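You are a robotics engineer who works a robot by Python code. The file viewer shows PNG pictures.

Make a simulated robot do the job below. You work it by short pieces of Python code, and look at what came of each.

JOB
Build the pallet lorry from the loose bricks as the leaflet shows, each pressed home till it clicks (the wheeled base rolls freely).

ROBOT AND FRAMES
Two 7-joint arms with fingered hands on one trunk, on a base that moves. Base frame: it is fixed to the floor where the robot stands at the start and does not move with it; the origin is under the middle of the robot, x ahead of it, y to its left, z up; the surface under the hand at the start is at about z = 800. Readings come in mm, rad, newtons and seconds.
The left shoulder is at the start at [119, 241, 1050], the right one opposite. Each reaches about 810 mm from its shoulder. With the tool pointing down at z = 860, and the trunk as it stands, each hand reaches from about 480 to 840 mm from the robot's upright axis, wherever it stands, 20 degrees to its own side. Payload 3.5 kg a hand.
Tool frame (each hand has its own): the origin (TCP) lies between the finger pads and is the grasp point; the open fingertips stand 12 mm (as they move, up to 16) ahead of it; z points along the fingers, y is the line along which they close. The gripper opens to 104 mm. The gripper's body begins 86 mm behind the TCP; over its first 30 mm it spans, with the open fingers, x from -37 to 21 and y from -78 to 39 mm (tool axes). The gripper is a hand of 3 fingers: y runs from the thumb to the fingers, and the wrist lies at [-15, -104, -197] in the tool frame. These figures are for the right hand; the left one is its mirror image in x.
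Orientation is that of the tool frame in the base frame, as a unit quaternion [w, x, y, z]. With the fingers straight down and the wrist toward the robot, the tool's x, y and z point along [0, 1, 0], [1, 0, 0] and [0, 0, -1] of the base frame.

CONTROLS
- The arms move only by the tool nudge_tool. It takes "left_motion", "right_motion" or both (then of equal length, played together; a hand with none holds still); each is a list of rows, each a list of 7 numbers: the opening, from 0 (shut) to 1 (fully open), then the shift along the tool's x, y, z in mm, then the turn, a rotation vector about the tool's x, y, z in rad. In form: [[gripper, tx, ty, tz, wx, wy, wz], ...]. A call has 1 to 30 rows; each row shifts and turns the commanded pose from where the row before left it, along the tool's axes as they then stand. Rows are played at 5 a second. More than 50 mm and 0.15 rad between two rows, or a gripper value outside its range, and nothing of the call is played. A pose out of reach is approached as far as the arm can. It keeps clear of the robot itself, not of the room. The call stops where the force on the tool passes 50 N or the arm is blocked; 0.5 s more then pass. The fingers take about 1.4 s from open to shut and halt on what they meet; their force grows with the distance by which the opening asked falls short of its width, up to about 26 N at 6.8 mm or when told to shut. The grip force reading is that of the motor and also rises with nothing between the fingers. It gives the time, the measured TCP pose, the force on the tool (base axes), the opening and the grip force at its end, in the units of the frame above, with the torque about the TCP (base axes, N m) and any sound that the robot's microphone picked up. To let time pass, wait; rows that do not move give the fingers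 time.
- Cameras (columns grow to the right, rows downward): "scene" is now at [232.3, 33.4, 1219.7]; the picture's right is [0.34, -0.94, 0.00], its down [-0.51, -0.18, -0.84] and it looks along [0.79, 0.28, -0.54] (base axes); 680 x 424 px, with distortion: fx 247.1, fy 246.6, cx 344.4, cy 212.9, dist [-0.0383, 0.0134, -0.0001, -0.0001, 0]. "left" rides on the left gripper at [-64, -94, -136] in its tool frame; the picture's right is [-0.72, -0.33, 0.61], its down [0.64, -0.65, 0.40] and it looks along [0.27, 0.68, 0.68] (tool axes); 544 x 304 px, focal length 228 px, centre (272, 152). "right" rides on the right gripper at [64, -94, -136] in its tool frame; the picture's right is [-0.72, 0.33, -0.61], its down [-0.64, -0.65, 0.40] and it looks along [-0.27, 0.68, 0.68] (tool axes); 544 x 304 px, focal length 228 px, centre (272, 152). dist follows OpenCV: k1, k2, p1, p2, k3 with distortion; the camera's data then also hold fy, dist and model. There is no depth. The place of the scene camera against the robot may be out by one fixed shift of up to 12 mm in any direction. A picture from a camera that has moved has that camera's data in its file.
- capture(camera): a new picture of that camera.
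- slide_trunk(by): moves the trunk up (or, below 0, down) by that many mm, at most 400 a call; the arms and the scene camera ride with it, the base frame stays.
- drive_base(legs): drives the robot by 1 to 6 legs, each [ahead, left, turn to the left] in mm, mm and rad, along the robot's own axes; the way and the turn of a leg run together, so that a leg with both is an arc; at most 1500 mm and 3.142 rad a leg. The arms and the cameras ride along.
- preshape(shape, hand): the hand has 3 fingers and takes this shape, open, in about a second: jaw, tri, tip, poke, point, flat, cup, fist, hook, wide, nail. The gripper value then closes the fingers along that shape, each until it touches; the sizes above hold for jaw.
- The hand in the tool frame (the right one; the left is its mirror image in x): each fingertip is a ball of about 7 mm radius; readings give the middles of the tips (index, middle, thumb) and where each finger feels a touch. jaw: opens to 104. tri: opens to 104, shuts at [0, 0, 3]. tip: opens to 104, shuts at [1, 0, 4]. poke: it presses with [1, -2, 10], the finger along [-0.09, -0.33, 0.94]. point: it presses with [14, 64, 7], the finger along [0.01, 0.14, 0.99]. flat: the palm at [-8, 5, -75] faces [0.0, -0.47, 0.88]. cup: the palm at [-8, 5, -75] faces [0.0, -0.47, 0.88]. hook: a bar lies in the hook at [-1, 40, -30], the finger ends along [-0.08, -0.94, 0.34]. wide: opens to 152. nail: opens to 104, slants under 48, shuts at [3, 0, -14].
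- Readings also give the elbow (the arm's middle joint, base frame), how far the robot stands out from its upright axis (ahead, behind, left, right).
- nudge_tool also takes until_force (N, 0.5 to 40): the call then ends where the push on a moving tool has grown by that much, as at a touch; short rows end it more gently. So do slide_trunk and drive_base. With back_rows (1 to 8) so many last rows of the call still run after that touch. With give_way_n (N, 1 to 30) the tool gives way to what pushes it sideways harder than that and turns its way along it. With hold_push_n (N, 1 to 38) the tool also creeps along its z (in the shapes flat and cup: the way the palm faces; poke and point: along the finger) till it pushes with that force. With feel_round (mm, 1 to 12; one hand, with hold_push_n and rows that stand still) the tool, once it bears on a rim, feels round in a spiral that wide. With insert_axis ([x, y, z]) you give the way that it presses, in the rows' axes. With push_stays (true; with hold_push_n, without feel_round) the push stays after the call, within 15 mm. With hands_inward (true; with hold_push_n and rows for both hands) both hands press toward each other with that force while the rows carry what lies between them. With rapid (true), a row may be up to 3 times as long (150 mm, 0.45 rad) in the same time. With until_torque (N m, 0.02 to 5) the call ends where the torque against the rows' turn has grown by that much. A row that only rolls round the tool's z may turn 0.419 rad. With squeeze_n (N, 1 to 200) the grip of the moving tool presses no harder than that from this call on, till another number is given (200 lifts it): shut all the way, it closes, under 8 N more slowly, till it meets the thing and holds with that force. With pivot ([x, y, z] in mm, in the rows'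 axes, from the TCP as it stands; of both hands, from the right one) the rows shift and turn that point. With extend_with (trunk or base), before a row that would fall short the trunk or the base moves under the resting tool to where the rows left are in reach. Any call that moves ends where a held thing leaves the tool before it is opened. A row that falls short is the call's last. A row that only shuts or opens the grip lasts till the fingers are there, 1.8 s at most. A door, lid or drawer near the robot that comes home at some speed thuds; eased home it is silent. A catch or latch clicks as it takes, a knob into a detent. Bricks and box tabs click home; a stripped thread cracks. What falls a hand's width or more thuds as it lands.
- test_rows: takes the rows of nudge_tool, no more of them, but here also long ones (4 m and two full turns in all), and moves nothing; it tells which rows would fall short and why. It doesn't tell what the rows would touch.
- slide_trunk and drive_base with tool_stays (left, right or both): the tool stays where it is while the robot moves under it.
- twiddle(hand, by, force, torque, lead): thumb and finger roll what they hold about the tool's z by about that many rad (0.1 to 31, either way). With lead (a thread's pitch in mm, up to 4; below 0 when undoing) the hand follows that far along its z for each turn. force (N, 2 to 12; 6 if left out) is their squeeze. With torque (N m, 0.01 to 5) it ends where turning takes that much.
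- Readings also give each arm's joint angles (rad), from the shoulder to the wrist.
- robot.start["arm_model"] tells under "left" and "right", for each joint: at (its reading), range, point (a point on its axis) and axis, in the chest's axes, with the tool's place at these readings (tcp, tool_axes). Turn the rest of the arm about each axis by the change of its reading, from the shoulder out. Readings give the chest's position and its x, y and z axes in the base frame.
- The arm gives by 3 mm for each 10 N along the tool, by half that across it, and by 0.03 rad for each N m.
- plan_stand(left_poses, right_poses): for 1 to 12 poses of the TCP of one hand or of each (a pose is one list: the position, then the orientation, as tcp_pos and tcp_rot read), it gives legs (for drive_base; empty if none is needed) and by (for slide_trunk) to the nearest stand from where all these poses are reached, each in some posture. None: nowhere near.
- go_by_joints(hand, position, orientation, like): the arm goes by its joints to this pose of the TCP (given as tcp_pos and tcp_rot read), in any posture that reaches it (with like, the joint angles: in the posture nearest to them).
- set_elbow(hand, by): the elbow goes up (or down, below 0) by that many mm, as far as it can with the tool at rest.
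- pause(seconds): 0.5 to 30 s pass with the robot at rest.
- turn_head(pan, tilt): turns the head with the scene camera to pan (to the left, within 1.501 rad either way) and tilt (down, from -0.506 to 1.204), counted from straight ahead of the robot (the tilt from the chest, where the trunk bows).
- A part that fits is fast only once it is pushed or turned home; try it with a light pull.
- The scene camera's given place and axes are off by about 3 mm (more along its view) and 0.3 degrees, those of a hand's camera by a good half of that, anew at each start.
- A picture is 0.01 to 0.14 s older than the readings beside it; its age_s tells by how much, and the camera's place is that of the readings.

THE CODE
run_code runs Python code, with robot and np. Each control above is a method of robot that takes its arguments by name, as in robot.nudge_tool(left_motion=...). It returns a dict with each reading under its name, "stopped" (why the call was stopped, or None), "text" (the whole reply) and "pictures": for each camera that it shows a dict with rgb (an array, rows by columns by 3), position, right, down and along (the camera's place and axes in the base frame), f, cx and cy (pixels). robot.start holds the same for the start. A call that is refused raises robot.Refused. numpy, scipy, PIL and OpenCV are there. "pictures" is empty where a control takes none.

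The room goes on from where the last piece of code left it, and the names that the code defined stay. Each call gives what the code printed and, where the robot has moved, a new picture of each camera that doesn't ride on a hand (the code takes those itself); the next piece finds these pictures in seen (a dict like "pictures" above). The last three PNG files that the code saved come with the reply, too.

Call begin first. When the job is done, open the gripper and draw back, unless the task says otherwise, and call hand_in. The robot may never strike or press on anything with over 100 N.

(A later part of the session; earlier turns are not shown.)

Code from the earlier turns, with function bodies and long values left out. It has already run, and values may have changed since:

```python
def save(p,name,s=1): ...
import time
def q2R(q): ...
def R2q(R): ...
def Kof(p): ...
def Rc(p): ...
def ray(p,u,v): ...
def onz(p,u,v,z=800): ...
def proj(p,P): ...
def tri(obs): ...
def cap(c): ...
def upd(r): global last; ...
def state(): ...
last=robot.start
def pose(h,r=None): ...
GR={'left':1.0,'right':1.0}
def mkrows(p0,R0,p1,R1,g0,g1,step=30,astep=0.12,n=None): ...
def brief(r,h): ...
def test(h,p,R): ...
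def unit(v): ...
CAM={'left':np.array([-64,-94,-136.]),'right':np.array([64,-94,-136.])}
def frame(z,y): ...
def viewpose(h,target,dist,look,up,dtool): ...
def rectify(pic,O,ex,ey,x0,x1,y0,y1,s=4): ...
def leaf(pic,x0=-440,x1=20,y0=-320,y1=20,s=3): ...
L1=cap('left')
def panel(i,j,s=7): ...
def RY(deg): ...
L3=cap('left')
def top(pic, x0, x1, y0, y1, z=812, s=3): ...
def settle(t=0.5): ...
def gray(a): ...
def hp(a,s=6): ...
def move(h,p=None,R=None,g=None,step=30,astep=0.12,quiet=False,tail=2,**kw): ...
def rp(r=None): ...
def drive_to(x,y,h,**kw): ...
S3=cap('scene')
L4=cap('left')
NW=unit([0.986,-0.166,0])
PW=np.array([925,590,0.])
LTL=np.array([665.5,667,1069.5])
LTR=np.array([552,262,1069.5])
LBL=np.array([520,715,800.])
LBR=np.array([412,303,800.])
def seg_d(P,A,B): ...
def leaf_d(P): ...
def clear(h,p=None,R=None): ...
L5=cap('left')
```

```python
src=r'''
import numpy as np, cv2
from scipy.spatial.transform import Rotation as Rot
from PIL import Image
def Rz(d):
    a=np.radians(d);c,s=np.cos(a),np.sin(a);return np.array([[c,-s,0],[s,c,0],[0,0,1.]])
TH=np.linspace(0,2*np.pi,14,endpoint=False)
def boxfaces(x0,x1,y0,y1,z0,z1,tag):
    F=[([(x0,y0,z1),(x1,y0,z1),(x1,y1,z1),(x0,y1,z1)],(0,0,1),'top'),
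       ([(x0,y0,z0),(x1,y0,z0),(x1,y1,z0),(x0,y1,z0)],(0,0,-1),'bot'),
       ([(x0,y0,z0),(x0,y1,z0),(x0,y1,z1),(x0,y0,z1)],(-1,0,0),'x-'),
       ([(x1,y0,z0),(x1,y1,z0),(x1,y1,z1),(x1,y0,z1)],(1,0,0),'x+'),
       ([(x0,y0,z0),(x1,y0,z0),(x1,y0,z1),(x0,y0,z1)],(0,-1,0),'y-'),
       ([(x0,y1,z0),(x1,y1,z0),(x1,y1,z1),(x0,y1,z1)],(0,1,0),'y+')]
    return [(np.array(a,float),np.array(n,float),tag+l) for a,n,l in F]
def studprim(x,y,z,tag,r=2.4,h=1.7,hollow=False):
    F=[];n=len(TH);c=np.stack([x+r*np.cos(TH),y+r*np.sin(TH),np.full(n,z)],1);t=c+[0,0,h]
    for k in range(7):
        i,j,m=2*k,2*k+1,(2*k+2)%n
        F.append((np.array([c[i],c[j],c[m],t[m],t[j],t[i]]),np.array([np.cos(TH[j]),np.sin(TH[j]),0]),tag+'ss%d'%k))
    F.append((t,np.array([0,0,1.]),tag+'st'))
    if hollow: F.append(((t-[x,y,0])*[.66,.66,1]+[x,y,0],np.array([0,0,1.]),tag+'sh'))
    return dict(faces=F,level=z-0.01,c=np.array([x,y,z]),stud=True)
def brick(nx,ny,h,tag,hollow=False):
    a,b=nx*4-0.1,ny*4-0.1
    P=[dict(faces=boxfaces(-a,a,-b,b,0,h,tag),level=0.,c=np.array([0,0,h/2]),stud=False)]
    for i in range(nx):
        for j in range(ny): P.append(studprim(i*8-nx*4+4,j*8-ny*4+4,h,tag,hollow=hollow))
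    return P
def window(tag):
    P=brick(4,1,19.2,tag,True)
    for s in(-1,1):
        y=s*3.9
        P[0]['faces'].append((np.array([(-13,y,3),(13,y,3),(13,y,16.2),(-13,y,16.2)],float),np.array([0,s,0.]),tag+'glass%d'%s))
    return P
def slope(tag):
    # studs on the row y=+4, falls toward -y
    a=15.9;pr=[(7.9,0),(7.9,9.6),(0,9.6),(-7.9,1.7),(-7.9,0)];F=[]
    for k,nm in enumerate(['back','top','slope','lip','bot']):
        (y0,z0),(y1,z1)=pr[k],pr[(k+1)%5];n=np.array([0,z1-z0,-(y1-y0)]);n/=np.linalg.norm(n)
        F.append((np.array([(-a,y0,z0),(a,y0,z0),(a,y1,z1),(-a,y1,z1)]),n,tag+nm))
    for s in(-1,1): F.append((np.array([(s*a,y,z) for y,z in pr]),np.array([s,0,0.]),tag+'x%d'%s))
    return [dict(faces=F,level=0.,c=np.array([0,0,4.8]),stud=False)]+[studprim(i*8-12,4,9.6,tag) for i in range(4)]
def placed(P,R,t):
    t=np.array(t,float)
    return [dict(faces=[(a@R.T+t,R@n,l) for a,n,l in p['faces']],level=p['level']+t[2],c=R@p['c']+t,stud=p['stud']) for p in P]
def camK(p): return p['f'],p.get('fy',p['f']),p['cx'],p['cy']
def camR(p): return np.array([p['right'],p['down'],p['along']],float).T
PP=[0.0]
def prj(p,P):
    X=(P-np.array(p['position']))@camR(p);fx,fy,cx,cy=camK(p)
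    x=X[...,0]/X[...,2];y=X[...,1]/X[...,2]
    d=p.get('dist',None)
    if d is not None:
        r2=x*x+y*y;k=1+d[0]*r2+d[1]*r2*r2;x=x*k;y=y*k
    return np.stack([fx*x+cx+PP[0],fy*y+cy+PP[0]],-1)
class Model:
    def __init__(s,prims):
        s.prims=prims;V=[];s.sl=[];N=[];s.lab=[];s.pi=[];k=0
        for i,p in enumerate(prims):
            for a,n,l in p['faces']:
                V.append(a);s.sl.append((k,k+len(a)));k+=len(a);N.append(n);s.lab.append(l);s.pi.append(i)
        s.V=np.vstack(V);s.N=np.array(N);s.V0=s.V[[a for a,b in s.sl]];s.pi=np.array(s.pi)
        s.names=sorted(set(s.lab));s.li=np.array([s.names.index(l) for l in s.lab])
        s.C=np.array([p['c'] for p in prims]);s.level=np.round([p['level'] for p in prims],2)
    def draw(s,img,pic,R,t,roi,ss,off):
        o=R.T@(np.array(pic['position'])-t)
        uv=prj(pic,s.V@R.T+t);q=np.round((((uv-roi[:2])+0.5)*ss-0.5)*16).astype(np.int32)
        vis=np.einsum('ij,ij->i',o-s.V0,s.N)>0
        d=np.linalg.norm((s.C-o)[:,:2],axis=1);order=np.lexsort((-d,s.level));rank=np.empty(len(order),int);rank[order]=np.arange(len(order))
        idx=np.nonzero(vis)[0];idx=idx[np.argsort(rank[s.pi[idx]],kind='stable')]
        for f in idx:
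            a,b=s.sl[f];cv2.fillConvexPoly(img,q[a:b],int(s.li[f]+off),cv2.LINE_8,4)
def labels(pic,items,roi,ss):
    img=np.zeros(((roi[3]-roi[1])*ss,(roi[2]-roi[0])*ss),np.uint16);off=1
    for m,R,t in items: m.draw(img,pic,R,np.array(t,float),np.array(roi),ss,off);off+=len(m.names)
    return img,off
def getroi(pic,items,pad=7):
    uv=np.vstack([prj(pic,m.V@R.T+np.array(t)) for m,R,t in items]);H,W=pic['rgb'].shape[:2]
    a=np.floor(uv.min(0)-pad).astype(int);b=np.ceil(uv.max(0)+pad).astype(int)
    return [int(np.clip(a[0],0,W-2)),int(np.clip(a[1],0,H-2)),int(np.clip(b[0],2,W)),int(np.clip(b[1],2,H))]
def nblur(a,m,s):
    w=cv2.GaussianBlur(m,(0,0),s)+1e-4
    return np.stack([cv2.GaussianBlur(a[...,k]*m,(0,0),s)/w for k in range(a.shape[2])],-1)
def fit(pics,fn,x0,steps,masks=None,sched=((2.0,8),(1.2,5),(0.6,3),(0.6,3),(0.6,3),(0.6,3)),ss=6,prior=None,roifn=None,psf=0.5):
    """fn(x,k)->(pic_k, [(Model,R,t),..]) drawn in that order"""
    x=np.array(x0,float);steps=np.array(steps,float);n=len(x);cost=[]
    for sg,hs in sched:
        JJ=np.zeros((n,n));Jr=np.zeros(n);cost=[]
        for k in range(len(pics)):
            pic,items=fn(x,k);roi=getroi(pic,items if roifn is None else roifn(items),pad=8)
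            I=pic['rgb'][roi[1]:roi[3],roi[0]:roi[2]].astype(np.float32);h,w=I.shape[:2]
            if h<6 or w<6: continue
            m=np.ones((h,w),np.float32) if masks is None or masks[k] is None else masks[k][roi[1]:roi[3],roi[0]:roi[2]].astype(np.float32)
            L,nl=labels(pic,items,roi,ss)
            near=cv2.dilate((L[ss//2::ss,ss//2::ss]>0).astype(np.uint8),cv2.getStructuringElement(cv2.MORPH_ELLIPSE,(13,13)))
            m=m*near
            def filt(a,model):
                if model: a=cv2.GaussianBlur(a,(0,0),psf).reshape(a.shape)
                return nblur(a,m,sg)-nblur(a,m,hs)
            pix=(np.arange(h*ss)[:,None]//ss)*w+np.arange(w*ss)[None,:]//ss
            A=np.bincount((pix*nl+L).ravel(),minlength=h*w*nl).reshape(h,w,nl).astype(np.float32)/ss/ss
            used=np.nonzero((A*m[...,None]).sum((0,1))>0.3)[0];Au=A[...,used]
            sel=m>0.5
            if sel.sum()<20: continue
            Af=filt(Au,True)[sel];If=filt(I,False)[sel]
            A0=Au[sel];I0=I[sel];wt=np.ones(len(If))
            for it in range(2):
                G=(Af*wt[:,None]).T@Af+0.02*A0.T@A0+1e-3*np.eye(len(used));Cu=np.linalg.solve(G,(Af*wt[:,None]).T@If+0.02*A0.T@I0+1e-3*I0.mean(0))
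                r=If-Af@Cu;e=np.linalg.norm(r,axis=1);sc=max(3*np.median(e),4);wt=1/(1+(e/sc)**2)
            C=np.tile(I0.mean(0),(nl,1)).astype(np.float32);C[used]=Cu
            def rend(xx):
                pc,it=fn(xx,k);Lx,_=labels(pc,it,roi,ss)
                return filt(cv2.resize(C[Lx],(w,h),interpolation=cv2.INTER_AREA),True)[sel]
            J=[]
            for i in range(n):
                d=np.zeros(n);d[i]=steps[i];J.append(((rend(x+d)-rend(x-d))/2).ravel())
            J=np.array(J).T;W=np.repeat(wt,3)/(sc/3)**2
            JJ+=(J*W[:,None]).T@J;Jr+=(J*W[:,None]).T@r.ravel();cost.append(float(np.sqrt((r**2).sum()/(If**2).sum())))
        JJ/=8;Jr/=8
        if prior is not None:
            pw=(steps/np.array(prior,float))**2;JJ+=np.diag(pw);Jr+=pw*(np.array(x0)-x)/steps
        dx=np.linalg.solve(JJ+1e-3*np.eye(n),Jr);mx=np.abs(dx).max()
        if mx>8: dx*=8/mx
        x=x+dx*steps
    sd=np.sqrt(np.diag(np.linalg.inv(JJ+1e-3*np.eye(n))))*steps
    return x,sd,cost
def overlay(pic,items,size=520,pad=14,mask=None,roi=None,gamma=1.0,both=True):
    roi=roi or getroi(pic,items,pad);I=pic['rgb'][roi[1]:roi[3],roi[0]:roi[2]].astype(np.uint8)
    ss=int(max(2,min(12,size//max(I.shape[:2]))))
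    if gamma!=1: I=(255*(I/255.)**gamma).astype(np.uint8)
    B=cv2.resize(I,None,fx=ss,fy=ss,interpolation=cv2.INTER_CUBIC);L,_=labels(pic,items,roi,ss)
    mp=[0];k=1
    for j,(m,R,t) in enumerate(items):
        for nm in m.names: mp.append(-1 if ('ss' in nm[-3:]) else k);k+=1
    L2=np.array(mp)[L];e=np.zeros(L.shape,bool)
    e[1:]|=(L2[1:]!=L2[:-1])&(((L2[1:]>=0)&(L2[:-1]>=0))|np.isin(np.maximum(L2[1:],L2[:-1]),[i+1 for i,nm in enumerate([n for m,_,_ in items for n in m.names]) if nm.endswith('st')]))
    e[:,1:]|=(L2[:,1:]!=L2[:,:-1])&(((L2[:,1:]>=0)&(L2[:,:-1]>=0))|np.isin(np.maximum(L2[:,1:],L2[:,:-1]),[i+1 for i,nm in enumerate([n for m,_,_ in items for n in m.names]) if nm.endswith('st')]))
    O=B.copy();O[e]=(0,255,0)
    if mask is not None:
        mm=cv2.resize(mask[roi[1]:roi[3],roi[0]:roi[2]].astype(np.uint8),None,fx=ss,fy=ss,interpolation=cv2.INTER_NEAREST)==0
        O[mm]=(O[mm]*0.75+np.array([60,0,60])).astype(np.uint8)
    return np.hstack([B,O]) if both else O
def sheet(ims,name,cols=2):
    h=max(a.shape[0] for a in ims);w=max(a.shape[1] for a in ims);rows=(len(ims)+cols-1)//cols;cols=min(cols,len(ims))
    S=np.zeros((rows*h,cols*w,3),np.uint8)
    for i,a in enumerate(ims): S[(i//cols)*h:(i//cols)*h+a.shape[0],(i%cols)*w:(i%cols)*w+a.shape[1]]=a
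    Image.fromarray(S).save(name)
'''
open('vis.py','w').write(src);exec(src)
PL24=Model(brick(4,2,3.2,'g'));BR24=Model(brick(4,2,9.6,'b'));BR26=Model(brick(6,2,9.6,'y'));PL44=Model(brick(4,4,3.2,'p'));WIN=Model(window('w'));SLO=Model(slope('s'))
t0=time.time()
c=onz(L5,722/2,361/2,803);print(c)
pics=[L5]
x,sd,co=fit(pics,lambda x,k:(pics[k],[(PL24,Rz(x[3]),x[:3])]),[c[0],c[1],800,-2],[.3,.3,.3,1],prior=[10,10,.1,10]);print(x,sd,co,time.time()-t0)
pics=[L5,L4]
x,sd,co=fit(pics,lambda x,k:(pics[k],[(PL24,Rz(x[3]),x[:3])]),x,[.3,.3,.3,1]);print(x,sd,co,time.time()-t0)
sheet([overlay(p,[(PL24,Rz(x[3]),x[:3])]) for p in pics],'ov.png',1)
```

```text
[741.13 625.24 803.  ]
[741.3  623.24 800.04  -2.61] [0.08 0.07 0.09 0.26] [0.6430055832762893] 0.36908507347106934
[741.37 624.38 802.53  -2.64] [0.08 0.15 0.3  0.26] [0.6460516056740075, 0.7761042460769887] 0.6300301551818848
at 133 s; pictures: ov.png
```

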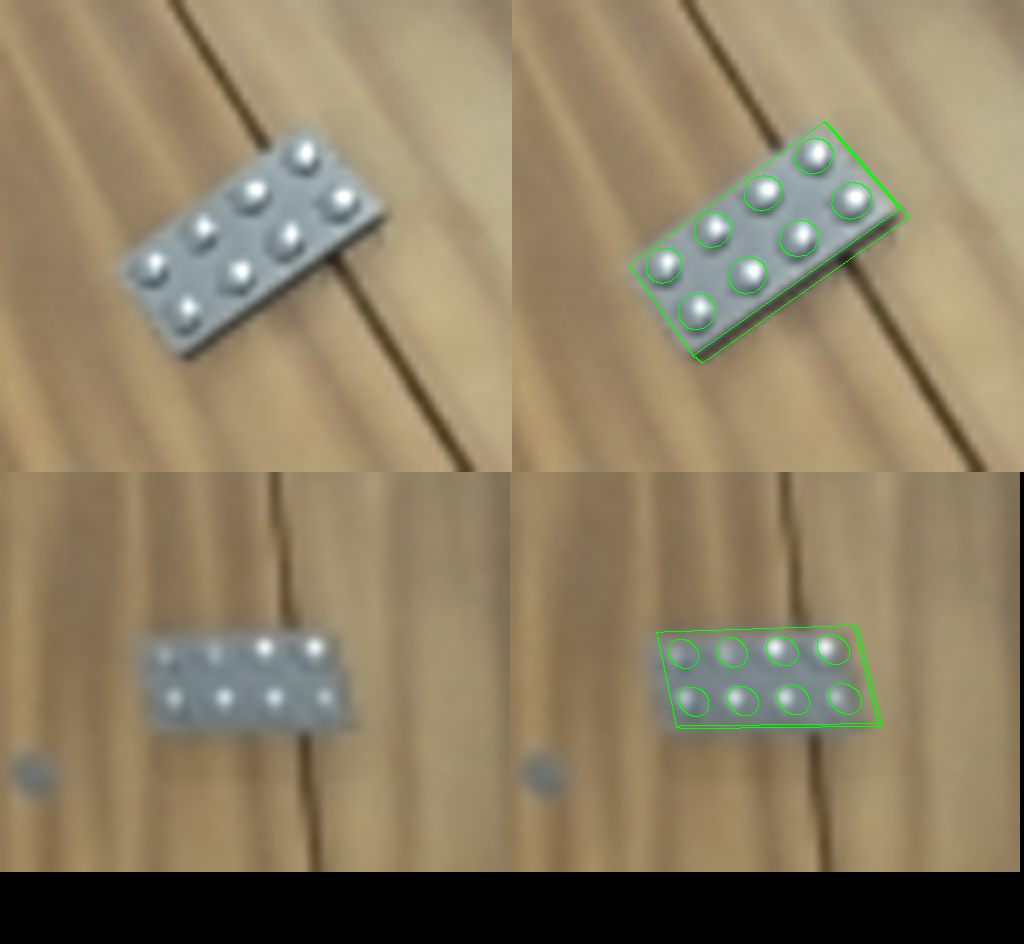

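```python
def goto(h,p,R,g=None,tol=0.3,n=3,**kw):
    p=np.array(p,float)
    r=move(h,p,R,g=g,quiet=True,**kw)
    for i in range(n):
        if r['stopped']: break
        p0,R0=pose(h)
        if np.linalg.norm(p0-p)<tol and np.linalg.norm(Rot.from_matrix(R0.T@R).as_rotvec())<0.004: break
        r=move(h,p,R,quiet=True)
    brief(r,h);return r
gB=x.copy()
R=RY(-92.6)
p=np.array([gB[0],gB[1],850])-R@np.array([-2.2,0,0])
goto('left',p,R,g=27/104);clear('left');La=cap('left')
p[2]=815
goto('left',p,R);clear('left');Lb=cap('left');print(last['left_fingertips'])
pics=[L5,La,Lb]
for k in range(3):
    x,sd,co=fit([pics[k]],lambda x,_:(pics[k],[(PL24,Rz(x[3]),x[:3])]),gB,[.3,.3,.3,1],prior=[10,10,.02,10]);print(x,sd,co)
sheet([overlay(p,[(PL24,Rz(x[3]),x[:3])],pad=30) for p in pics[1:]],'ov.png',1)
save(Lb,'left.png',2)
```

```text
left t 138.8 pos [743.9, 624.6, 849.7] q [0.002, 1.0, -0.022, 0.001] F [0.1, 0.0, 0.2] w 25.8 gf 0.1 stop None
   > left joints allow a turn about the tool's z of: [0.873, -1.92]
left (wall,leaflet) {'tcp': (184, 184), 'wrist': (182, 117), 'cam': (259, 71), 'fore': (205, 179), 'elbow': (250, 348)}
left t 142.5 pos [742.7, 626.5, 812.9] q [-0.003, 1.0, -0.021, -0.002] F [0.6, 0.4, -0.2] w 25.8 gf 0.0 stop None
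   > left joints allow a turn about the tool's z of: [0.698, -1.745]
left (wall,leaflet) {'tcp': (185, 200), 'wrist': (182, 128), 'cam': (260, 82), 'fore': (208, 178), 'elbow': (260, 339)}
[[-2.3, 20.4, -13.6], [8.7, -3.0, -47.2], [-2.5, -20.3, -14.9]]
[741.16 624.41 802.53  -2.8 ] [0.09 0.05 0.02 0.24] [0.6421512772659843]
[741.63 626.72 802.53  -2.57] [0.1  0.05 0.02 0.29] [0.7033416417003515]
[742.12 626.81 802.53   4.2 ] [0.18 0.2  0.02 1.09] [0.9263273779110235]
at 143 s; pictures: scene, ov.png, left.png
```

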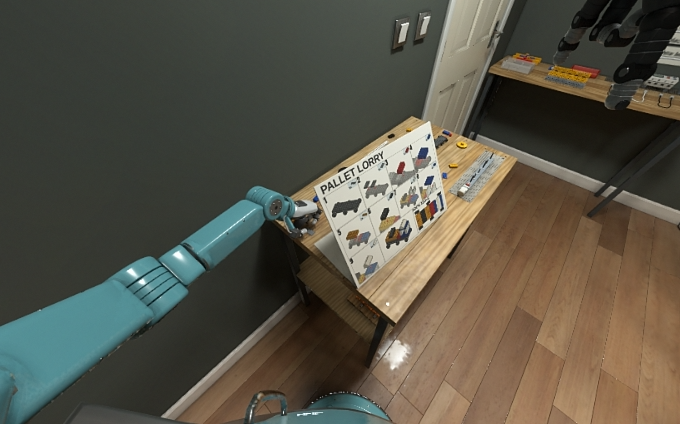

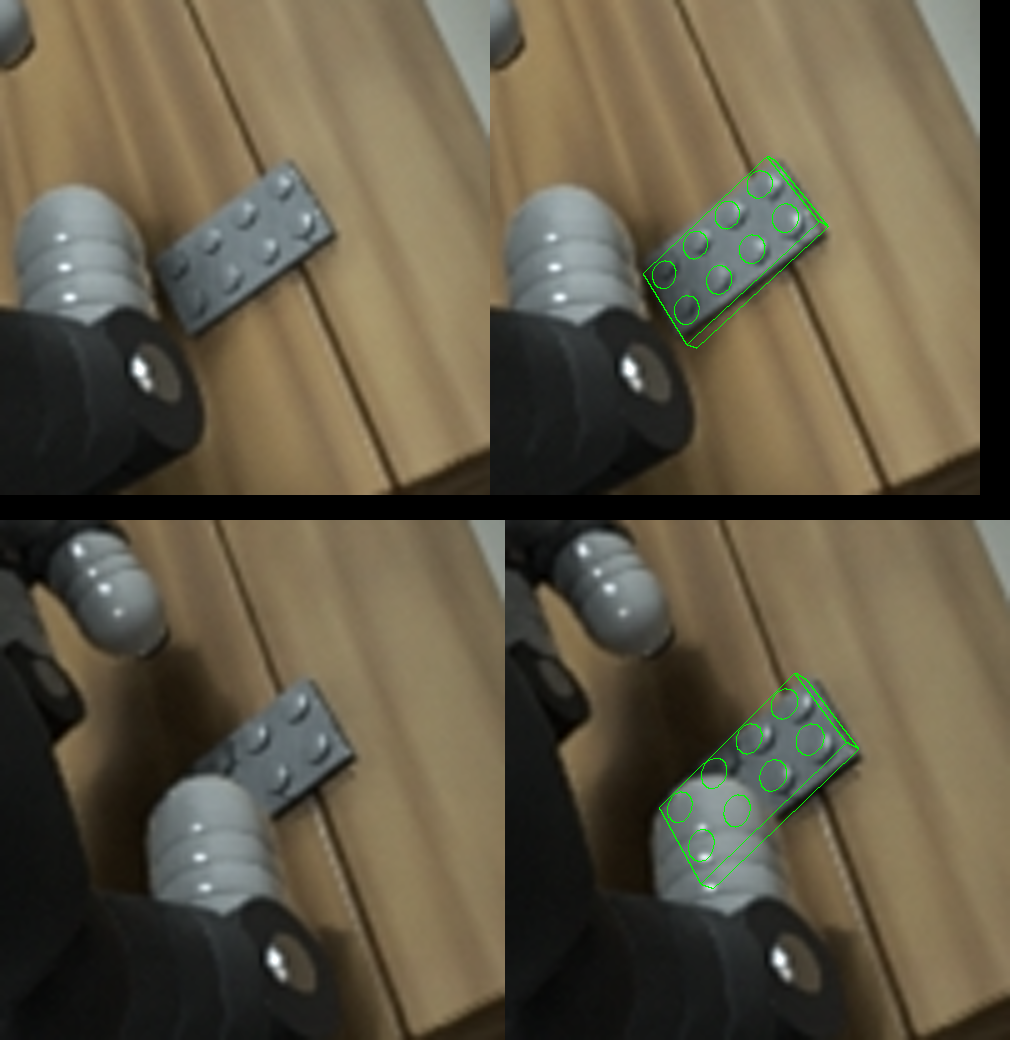

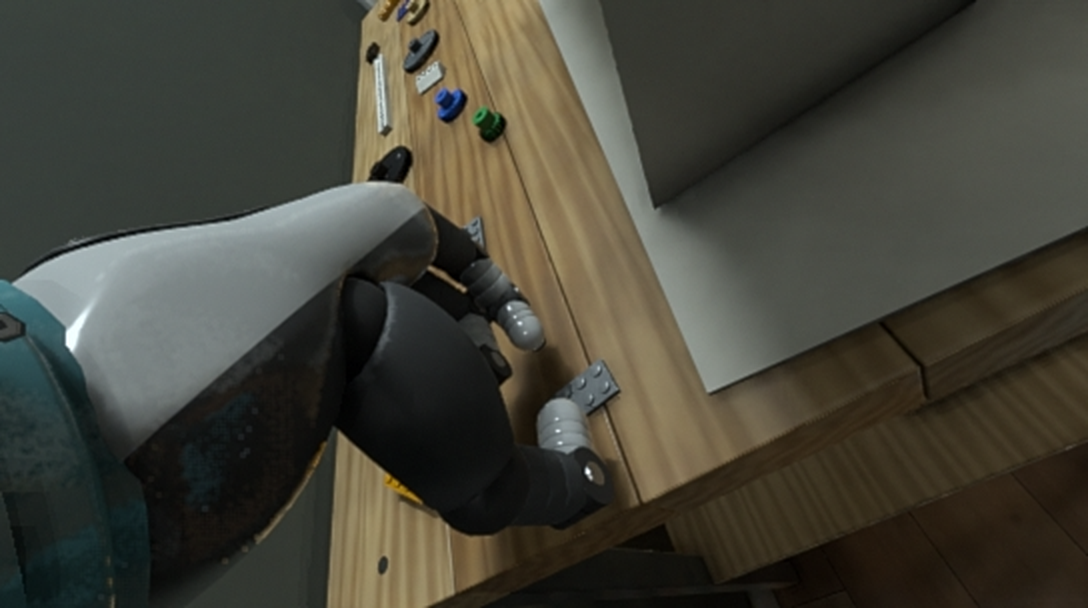

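```python
def nudge(h,d=(0,0,0),w=(0,0,0),n=1,tail=2,g=None,**kw):
    # d,w in base axes
    if g is not None: GR[h]=float(g)
    R=pose(h)[1];dt=R.T@np.array(d,float)/n;wt=R.T@np.array(w,float)/n
    rows=[[GR[h]]+[float(v) for v in dt]+[float(v) for v in wt]]*n+[[GR[h],0,0,0,0,0,0]]*tail
    return upd(robot.nudge_tool(**{h+'_motion':rows},**kw))
def pr(h,tag=''):
    p,R=pose(h);print(tag,p,np.degrees(Rot.from_matrix(R@RY(-92.6).T).as_rotvec()),last[h+'_ft_force'],last['t'],last['chest position'])
nudge('left',(0,0,20));pr('left','up')
settle(1);pr('left','pause');settle(1);pr('left','pause')
nudge('left');pr('left','zero');nudge('left');pr('left','zero')
for d in [(0.5,0,0)]*4+[(-0.5,0,0)]*4+[(0,0.5,0)]*4+[(0,-0.5,0)]*4+[(0,0,-0.5)]*3+[(0,0,0.5)]*3:
    nudge('left',d);pr('left',str(d))
```

```text
up [741.2 625.6 834.9] [0.35 0.22 0.19] [-0.5, -0.9, 0.4] 145.4 [338.7, 1047.6, 1285.1]
pause [741.1 625.5 834.9] [0.35 0.22 0.19] [-0.1, 0.4, -0.4] 146.5 [338.7, 1047.7, 1285.1]
pause [741.1 625.6 834.9] [0.35 0.22 0.19] [0.3, 0.0, 0.0] 147.6 [338.7, 1047.7, 1285.1]
zero [741.2 625.6 834.9] [0.35 0.22 0.19] [-0.3, -0.4, -0.2] 148.4 [338.7, 1047.7, 1285.1]
zero [741.1 625.6 834.9] [0.35 0.22 0.19] [-0.7, -0.8, 0.2] 149.2 [338.7, 1047.7, 1285.1]
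(0.5, 0, 0) [741.1 625.6 834.9] [0.35 0.22 0.19] [0.5, -0.8, -1.2] 150.0 [338.7, 1047.7, 1285.1]
(0.5, 0, 0) [743.4 625.9 833.9] [0.35 0.22 0.19] [0.1, 1.2, -0.2] 150.8 [338.7, 1047.7, 1285.1]
(0.5, 0, 0) [743.4 625.9 833.9] [0.35 0.22 0.19] [-0.2, -0.1, 0.2] 151.6 [338.7, 1047.7, 1285.1]
(0.5, 0, 0) [745.4 626.3 834.2] [0.35 0.22 0.19] [0.1, -1.2, 0.9] 152.4 [338.7, 1047.7, 1285.1]
(-0.5, 0, 0) [745.4 626.3 834.2] [0.35 0.22 0.19] [-1.0, 0.8, -0.4] 153.2 [338.7, 1047.7, 1285.1]
(-0.5, 0, 0) [744.1 626.2 834.7] [0.35 0.22 0.19] [0.7, 0.0, 0.5] 154.0 [338.7, 1047.7, 1285.1]
(-0.5, 0, 0) [744.1 626.1 834.8] [0.35 0.22 0.19] [-0.1, -0.4, 0.4] 154.8 [338.7, 1047.7, 1285.1]
(-0.5, 0, 0) [742.2 624.  834.1] [0.35 0.22 0.19] [0.5, -0.9, 0.4] 155.6 [338.7, 1047.7, 1285.1]
(0, 0.5, 0) [743.  627.2 834.6] [0.35 0.22 0.19] [-0.3, -0.2, 0.9] 156.4 [338.7, 1047.7, 1285.1]
(0, 0.5, 0) [743.  627.2 834.5] [0.35 0.22 0.19] [0.6, -0.4, 0.4] 157.2 [338.7, 1047.7, 1285.1]
(0, 0.5, 0) [743.  627.2 834.5] [0.35 0.22 0.19] [-0.7, -0.7, 0.2] 158.0 [338.7, 1047.7, 1285.1]
(0, 0.5, 0) [743.  627.3 835.4] [0.35 0.22 0.19] [0.4, 0.2, 0.7] 158.8 [338.7, 1047.7, 1285.1]
(0, -0.5, 0) [743.1 627.3 835.3] [0.35 0.22 0.19] [0.8, -1.3, 0.1] 159.6 [338.7, 1047.7, 1285.1]
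(0, -0.5, 0) [743.  627.3 835.3] [0.35 0.22 0.19] [-0.4, 0.5, 0.4] 160.4 [338.7, 1047.7, 1285.1]
(0, -0.5, 0) [744.8 626.5 834. ] [0.35 0.22 0.19] [0.3, -0.6, 1.2] 161.2 [338.7, 1047.7, 1285.1]
(0, -0.5, 0) [743.1 625.3 835.1] [0.35 0.22 0.19] [-0.9, -0.8, 0.2] 162.0 [338.7, 1047.8, 1285.1]
(0, 0, -0.5) [743.2 625.4 835.1] [0.35 0.22 0.19] [0.2, -0.3, -0.1] 162.8 [338.7, 1047.7, 1285.1]
(0, 0, -0.5) [743.3 625.3 833.2] [0.35 0.22 0.19] [0.4, 0.1, -0.3] 163.6 [338.7, 1047.7, 1285.1]
(0, 0, -0.5) [743.2 624.4 832.3] [0.35 0.22 0.19] [1.0, -0.3, -0.1] 164.4 [338.7, 1047.7, 1285.1]
(0, 0, 0.5) [743.3 624.5 832.4] [0.35 0.22 0.19] [0.3, 0.6, -0.6] 165.2 [338.7, 1047.7, 1285.1]
(0, 0, 0.5) [743.3 627.  833.6] [0.35 0.22 0.19] [-0.4, 0.7, -1.1] 166.0 [338.7, 1047.8, 1285.1]
(0, 0, 0.5) [743.6 624.4 834.6] [0.35 0.22 0.19] [-0.3, 0.2, 0.0] 166.8 [338.7, 1047.7, 1285.1]
at 167 s; pictures: scene
```

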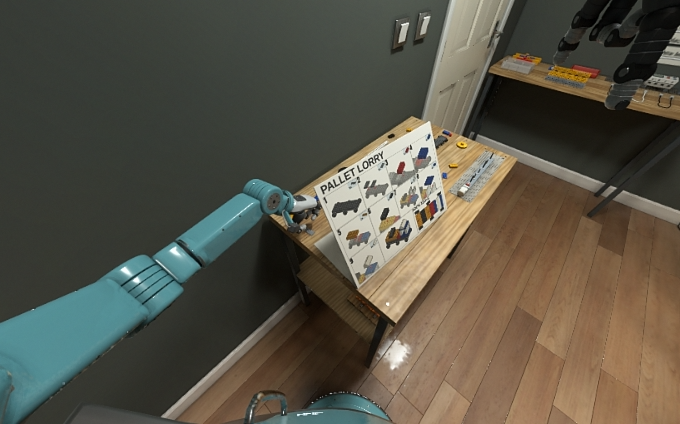

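```python
nudge('left',(0,0,20))
ref=cap('left');out=[];cum=np.zeros(3)
x0=np.array([741.6,626,802.5,-2.6])
def withpose(pic,src):
    q=dict(pic)
    for k in('position','right','down','along'): q[k]=src[k]
    return q
for d in [(0,0,0)]+[(0.5,0,0)]*4+[(-0.5,0,0)]*4+[(0,0.5,0)]*4+[(0,-0.5,0)]*4+[(-5,0,0),(5,0,0),(0,5,0),(0,-5,0)]:
    nudge('left',d);cum+=d;pc=cap('left');q=withpose(pc,ref)
    x,sd,co=fit([q],lambda x,_:(q,[(PL24,Rz(x[3]),x[:3])]),x0-np.r_[cum,0],[.3,.3,.3,1],prior=[10,10,.002,10])
    if not out: x0=x.copy()
    out.append(x);print(cum,'seen',x0[:2]-x[:2],'cam',pc['position']-ref['position'],'tcp',pose('left')[0],last['left_joint angles'])
```

```text
[0. 0. 0.] seen [0. 0.] cam [-0.2  0.2 -0.3] tcp [744.2 625.1 853.8] [0.724, 0.429, -0.696, 1.232, 0.742, -0.929, -0.068]
[0.5 0.  0. ] seen [-0.23  0.03] cam [-0.1  0.2 -0.2] tcp [744.2 625.1 853.8] [0.724, 0.429, -0.696, 1.232, 0.742, -0.929, -0.068]
[1. 0. 0.] seen [-0.23  0.01] cam [-0.1  0.2 -0.2] tcp [744.2 625.1 853.8] [0.724, 0.429, -0.696, 1.232, 0.742, -0.929, -0.068]
[1.5 0.  0. ] seen [ 1.25 -0.42] cam [ 0.5 -1.6 -0.9] tcp [745.8 624.9 853.7] [0.726, 0.429, -0.695, 1.227, 0.745, -0.927, -0.073]
[2. 0. 0.] seen [1.98 0.29] cam [ 1.2 -0.3 -2. ] tcp [746.5 624.8 853.5] [0.726, 0.431, -0.695, 1.229, 0.749, -0.927, -0.075]
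[1.5 0.  0. ] seen [1.91 0.2 ] cam [ 1.1 -0.4 -2. ] tcp [746.5 624.8 853.6] [0.726, 0.431, -0.695, 1.229, 0.749, -0.927, -0.075]
[1. 0. 0.] seen [1.34 1.18] cam [1.9 0.  0. ] tcp [745.3 625.3 854.9] [0.723, 0.433, -0.695, 1.234, 0.745, -0.929, -0.072]
[0.5 0.  0. ] seen [0.24 0.21] cam [-0.6 -0.4  0.9] tcp [744.1 624.9 854.4] [0.724, 0.431, -0.695, 1.232, 0.744, -0.929, -0.068]
[0. 0. 0.] seen [0.15 0.31] cam [-0.5 -0.4  0.8] tcp [744.1 624.9 854.4] [0.724, 0.431, -0.695, 1.232, 0.744, -0.929, -0.068]
[0.  0.5 0. ] seen [-0.39  1.23] cam [-0.9  0.5 -0.4] tcp [743.9 626.5 854.2] [0.721, 0.433, -0.695, 1.239, 0.742, -0.93, -0.065]
[0. 1. 0.] seen [0.45 1.7 ] cam [-1.4 -0.4 -1.3] tcp [744.3 627.3 854.3] [0.719, 0.435, -0.695, 1.239, 0.744, -0.93, -0.068]
[0.  1.5 0. ] seen [-0.02  2.59] cam [-1.   1.9 -0.9] tcp [744.  626.8 853. ] [0.717, 0.436, -0.693, 1.246, 0.742, -0.93, -0.065]
[0. 2. 0.] seen [-0.    2.55] cam [-1.   1.8 -0.9] tcp [744.1 626.8 852.9] [0.717, 0.436, -0.695, 1.246, 0.742, -0.93, -0.065]
[0.  1.5 0. ] seen [0.02 2.58] cam [-1.   1.8 -0.9] tcp [744.  626.8 852.9] [0.717, 0.436, -0.695, 1.246, 0.742, -0.93, -0.065]
[0. 1. 0.] seen [-0.7   2.03] cam [-1.7  1.5  0.3] tcp [742.5 625.9 853.7] [0.717, 0.435, -0.695, 1.244, 0.74, -0.93, -0.063]
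[0.  0.5 0. ] seen [-0.23  1.05] cam [-1.6  0.2 -0.4] tcp [743.7 626.5 855.1] [0.721, 0.433, -0.695, 1.239, 0.742, -0.93, -0.066]
[0. 0. 0.] seen [-0.42  1.18] cam [-1.7  0.2 -0.5] tcp [743.7 626.6 855. ] [0.721, 0.433, -0.695, 1.239, 0.742, -0.93, -0.066]
[-5.  0.  0.] seen [-5.31  0.89] cam [-6.5 -0.1 -0.7] tcp [739.2 625.3 854.9] [0.716, 0.428, -0.698, 1.251, 0.728, -0.935, -0.049]
[0. 0. 0.] seen [0.01 0.47] cam [-1.1 -1.5 -0.6] tcp [743.3 624.3 854. ] [0.723, 0.431, -0.695, 1.236, 0.742, -0.93, -0.068]
[0. 5. 0.] seen [0.06 5.43] cam [-0.8  5.   0.5] tcp [744.1 631.3 854.3] [0.707, 0.447, -0.691, 1.267, 0.738, -0.935, -0.056]
[0. 0. 0.] seen [0.26 0.84] cam [0.  0.  0.4] tcp [743.5 626.4 855. ] [0.721, 0.433, -0.693, 1.241, 0.742, -0.932, -0.066]
at 194 s; pictures: scene
```

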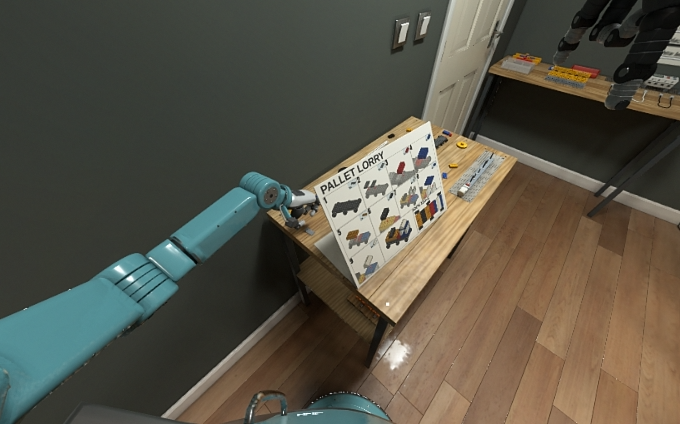

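```python
def epose(h,pic=None):
    p,R=pose(h);return p,R
R=RY(-92.6)
p=np.array([741.3,625.5,806])-R@np.array([-2.2,0,0])
move('left',p,R)
r=nudge('left',(0,0,-20),n=20,tail=0,until_force=3);brief(r,'left')
print(r['text'])
Lc=cap('left')
save(Lc,'left.png',2)
```

```text
left t 196.8 pos [742.4, 625.9, 806.3] q [0.002, 1.0, -0.026, 0.001] F [0.2, -0.4, 0.5] w 25.8 gf 0.2 stop None
   > left joints allow a turn about the tool's z of: [0.524, -1.745]
left t 200.4 pos [743.2, 623.9, 792.8] q [0.003, 1.0, -0.026, 0.001] F [0.3, 0.3, 0.3] w 27.1 gf 0.0 stop stopped in row 15 (left hand): the force on the tool changed by as much as was asked; the commanded pose now lies on the row's line, as far along as the tool got
   > left joints allow a turn about the tool's z of: [0.524, -1.571]
   > stopped in row 15 (left hand): the force on the tool changed by as much as was asked; the commanded pose now lies on the row's line, as far along as the tool got
t: 200.4
left_tcp_pos: [743.2, 623.9, 792.8]
left_tcp_rot: [0.003, 1.0, -0.026, 0.001]
left_ft_force: [0.3, 0.3, 0.3]
left_wrist_torque: [-0.04, -0.01, -0.02]
left_grip_width: 27.1
left_grip_force: 0.0
left_shape: nail
left_fingertips: [[-2.1, 20.8, -14.0], [8.7, -3.0, -47.2], [-2.5, -20.3, -14.9]]
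left_touch: [[-5.2, 16.9, -6.8], -, -]
left_joint angles: [0.707, 0.349, -0.712, 0.997, 0.778, -0.744, -0.211]
left_elbow: [723.5, 998.3, 1062.4]
right_tcp_pos: [333.9, 579.3, 1329.0]
right_tcp_rot: [0.0, 0.976, 0.22, 0.001]
right_ft_force: [-0.2, 0.7, 0.5]
right_wrist_torque: [0.01, -0.01, -0.01]
right_grip_width: 91.6
right_grip_force: 0.1
right_shape: tip
right_fingertips: [[0.3, 58.7, 1.8], [-8.9, -3.6, -47.3], [0.2, -59.1, 1.0]]
right_joint angles: [1.796, 0.7, -0.874, 1.899, 1.307, -2.009, 1.004]
right_elbow: [67.3, 636.3, 1340.0]
left joints allow a turn about the tool's z of: [0.524, -1.571]
trunk travel left (down, up): [-380.0, 374.0]
robot x, y, heading: [327.9, 1067.2, -1.134]
stands out: [639.0, 240.0, 400.0, 493.0]
chest position: [338.6, 1047.8, 1285.1]
chest axes: [[0.4197, -0.9048, -0.0723], [0.9071, 0.4208, 0.0], [0.0304, -0.0656, 0.9974]]
head pan, tilt: [0.15, 0.852]
stopped in row 15 (left hand): the force on the tool changed by as much as was asked; the commanded pose now lies on the row's line, as far along as the tool got
at 201 s; pictures: scene, left.png
```

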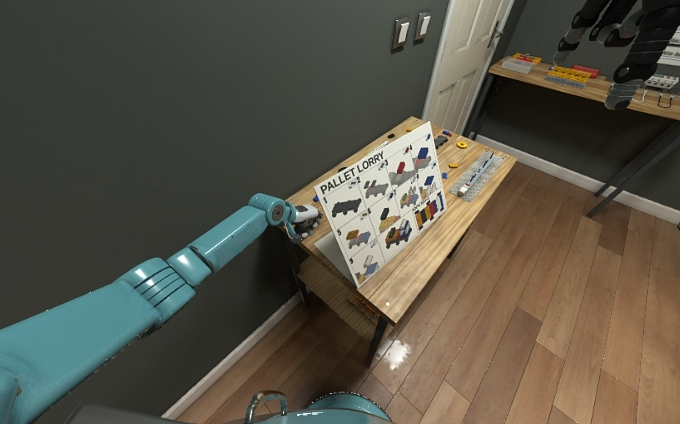

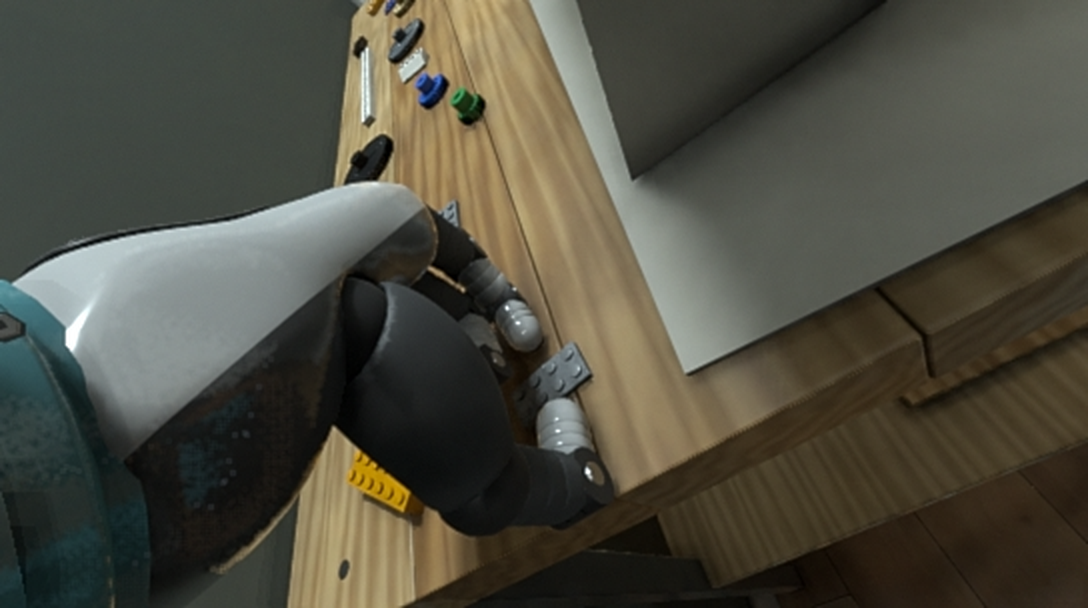

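```python
def hand(h,r=None):
    r=r or last
    print('  tips',r[h+'_fingertips'],'touch',r.get(h+'_touch'),'w',r[h+'_grip_width'],'gf',r[h+'_grip_force'])
def crop(pic,h,s=6,half=42,P=None):
    p,R=pose(h)
    u,v=(272,188) if P is None else prj(pic,np.array(P,float))
    u=int(u);v=int(v)
    a=pic['rgb'][max(0,v-half):v+half,max(0,u-half):u+half]
    return cv2.resize(a,None,fx=s,fy=s,interpolation=cv2.INTER_CUBIC)
GR['left']=0.
r=upd(robot.nudge_tool(left_motion=[[0,0,0,0,0,0,0]],squeeze_n=5,hold_push_n=3));brief(r,'left');hand('left')
a=crop(cap('left'),'left')
r=nudge('left',(0,0,24),n=3);brief(r,'left');hand('left')
Ld=cap('left');b=crop(Ld,'left')
sheet([a,b],'ov.png')
```

```text
left t 204.2 pos [743.2, 623.6, 792.6] q [0.003, 1.0, -0.026, 0.001] F [0.4, 0.6, 3.2] w 11.5 gf 4.8 stop None
   > left joints allow a turn about the tool's z of: [0.524, -1.571]
  tips [[-3.0, 12.0, -13.4], [9.0, -3.9, -51.4], [-3.1, -15.7, -15.0]] touch [[-0.6, 7.9, -8.4], None, [-0.1, -8.7, -8.0]] w 11.5 gf 4.8
left t 205.7 pos [743.3, 625.5, 816.6] q [0.002, 1.0, -0.026, 0.001] F [0.2, 0.2, 0.1] w 10.9 gf 5.4 stop None
   > left joints allow a turn about the tool's z of: [0.698, -1.745]
  tips [[-3.0, 12.0, -13.4], [9.3, -2.6, -57.0], [-3.7, -14.5, -15.2]] touch [[0.3, 7.2, -7.9], None, [0.5, -9.3, -8.0]] w 10.9 gf 5.4
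at 206 s; pictures: scene, ov.png
```

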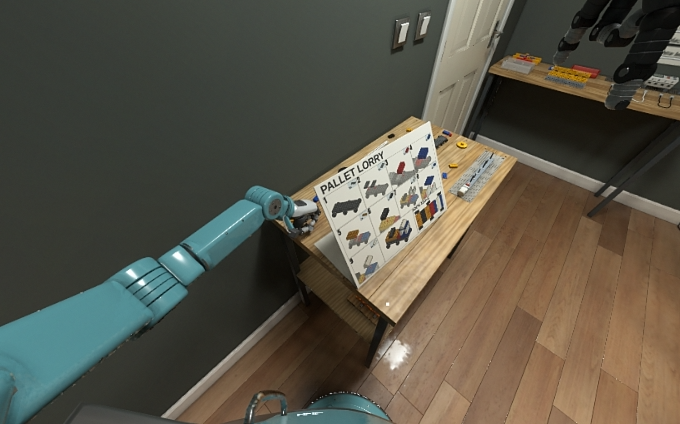

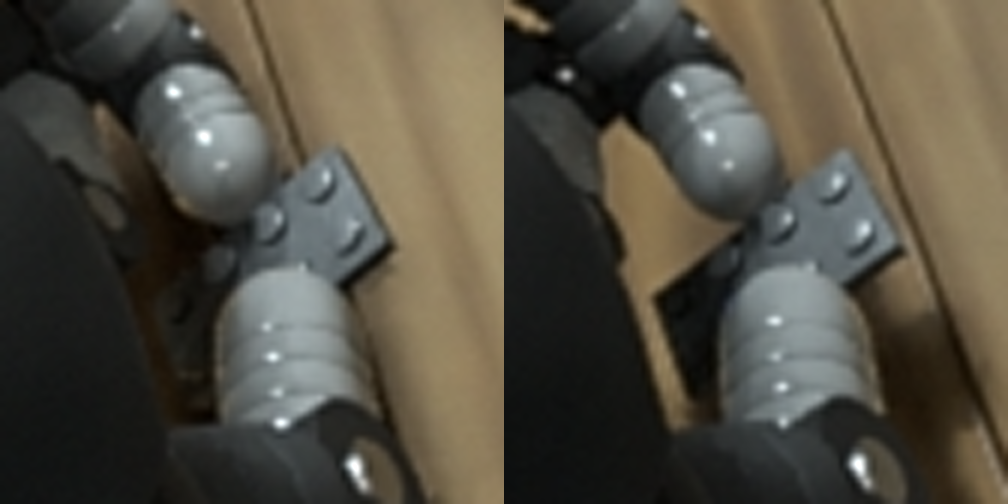

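```python
def held(h):
    t=last.get(h+'_touch');return t is not None and sum(x is not None for x in t)>=2
def ok(r):
    if r['stopped']: raise Exception('stopped: '+str(r['stopped']))
    return r
ok(move('left',(790,645,880),None));clear('left')
ok(upd(robot.slide_trunk(by=290)));hand('left');print(last['left_tcp_pos'],last['stands out'])
ok(drive_to(50,1070,0));hand('left')
ok(drive_to(-60,0,np.radians(-9)));hand('left')
upd(robot.turn_head(pan=0.1,tilt=0.8));print(last['left_tcp_pos'],last['right_tcp_pos'])
```

```text
left t 209.1 pos [791.2, 643.6, 879.4] q [0.003, 1.0, -0.026, 0.001] F [0.6, 0.7, 0.5] w 10.9 gf 5.0 stop None
   > left joints allow a turn about the tool's z of: [0.873, -2.094]
left (wall,leaflet) {'tcp': (140, 204), 'wrist': (138, 166), 'cam': (215, 110), 'fore': (167, 217), 'elbow': (225, 372)}
  tips [[-4.8, 10.8, -13.4], [9.3, -2.6, -57.0], [-3.0, -15.2, -14.2]] touch [[1.7, 5.9, -8.1], None, [0.5, -9.4, -6.2]] w 10.0 gf 5.3
[790.0, 644.6, 1169.2] [633.0, 240.0, 422.0, 480.0]
base [50.2, 1077.4, 0.011] None
  tips [[-3.2, 10.9, -12.6], [9.3, -2.6, -57.0], [-1.3, -15.4, -14.5]] touch [[0.6, 6.3, -7.7], None, [2.7, -8.7, -6.6]] w 9.7 gf 5.3
base [-63.6, 14.8, -0.168] None
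  tips [[-3.2, 10.9, -12.6], [9.3, -2.6, -57.0], [-1.3, -15.4, -14.5]] touch [[0.9, 6.3, -7.8], None, [2.2, -9.0, -7.8]] w 9.7 gf 5.3
[552.2, 155.0, 1169.0] [345.8, -257.2, 1618.9]
at 226 s; pictures: scene
```

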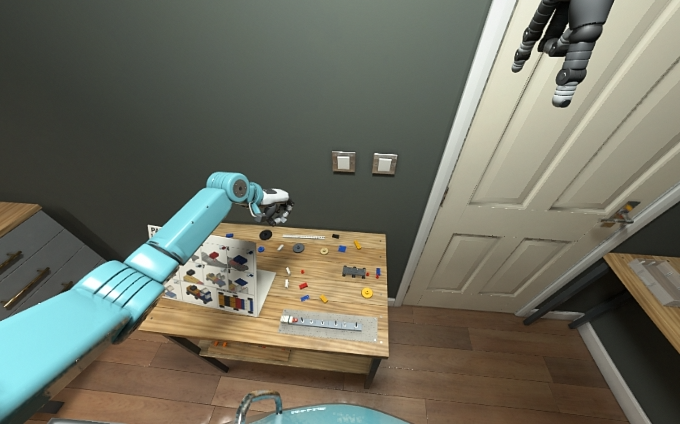

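```python
ok(drive_to(-40,-80,np.radians(-9)))
print(last['left_tcp_pos']);clear('left')
ok(upd(robot.slide_trunk(by=-310)));clear('left');hand('left');brief(last,'left')
Le_=cap('left');save(Le_,'left.png',2);sheet([crop(Le_,'left')],'ov.png')
```

```text
base [-41.9, -75.2, -0.158] None
[575.0, 69.6, 1169.5]
left (wall,leaflet) {'tcp': (258, 218), 'wrist': (345, 323), 'cam': (372, 314), 'fore': (437, 342), 'elbow': (622, 442)}
Traceback (most recent call last):
  File "code25", line 4, in <module>
    ok(upd(robot.slide_trunk(by=-310)));clear('left');hand('left');brief(last,'left')
    ~~^^^^^^^^^^^^^^^^^^^^^^^^^^^^^^^^^
  File "code24", line 5, in ok
    if r['stopped']: raise Exception('stopped: '+str(r['stopped']))
                     ^^^^^^^^^^^^^^^^^^^^^^^^^^^^^^^^^^^^^^^^^^^^^^
Exception: stopped: the held thing left the tool; the commanded pose is now the measured one
at 233 s; pictures: scene
```

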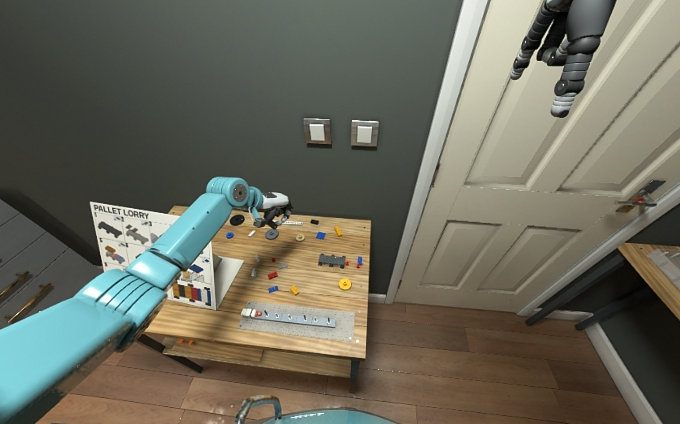

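```python
print(last['text'])
Le_=cap('left');save(Le_,'left.png',2.5)
S4=cap('scene');Image.fromarray(cv2.resize(S4['rgb'][200:340,200:380],None,fx=6,fy=6,interpolation=cv2.INTER_CUBIC)).save('scene.png')
```

```text
t: 232.7
left_tcp_pos: [571.5, 70.0, 1019.3]
left_tcp_rot: [0.002, 0.895, 0.447, 0.002]
left_ft_force: [0.2, -0.4, 0.1]
left_wrist_torque: [-0.01, -0.03, 0.02]
left_grip_width: 2.5
left_grip_force: 5.5
left_shape: nail
left_fingertips: [[-4.0, 5.5, -15.2], [9.3, -2.6, -57.0], [-2.9, -10.7, -15.9]]
left_joint angles: [0.684, 0.407, -0.487, 1.126, 0.791, -0.998, -0.321]
left_elbow: [235.8, 227.9, 1225.4]
right_tcp_pos: [372.6, -346.2, 1470.5]
right_tcp_rot: [0.001, 0.759, 0.651, 0.002]
right_ft_force: [-1.3, -0.2, -0.6]
right_wrist_torque: [-0.05, -0.02, 0.0]
right_grip_width: 91.6
right_grip_force: 0.0
right_shape: tip
right_fingertips: [[0.3, 58.7, 1.8], [-8.9, -3.6, -47.3], [0.2, -59.1, 1.0]]
right_joint angles: [1.688, 0.663, -0.848, 1.843, 1.227, -2.002, 0.941]
right_elbow: [167.5, -525.8, 1475.0]
trunk travel left (down, up): [-525.0, 229.0]
robot x, y, heading: [-41.9, -75.4, -0.158]
stands out: [628.0, 240.0, 418.0, 485.0]
chest position: [-35.4, -76.8, 1431.9]
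chest axes: [[0.9872, -0.1587, -0.0151], [0.1587, 0.9873, -0.0003], [0.015, -0.0021, 0.9999]]
head pan, tilt: [0.099, 0.799]
heard: thud
stopped: the held thing left the tool; the commanded pose is now the measured one
at 235 s; pictures: left.png, scene.png
```

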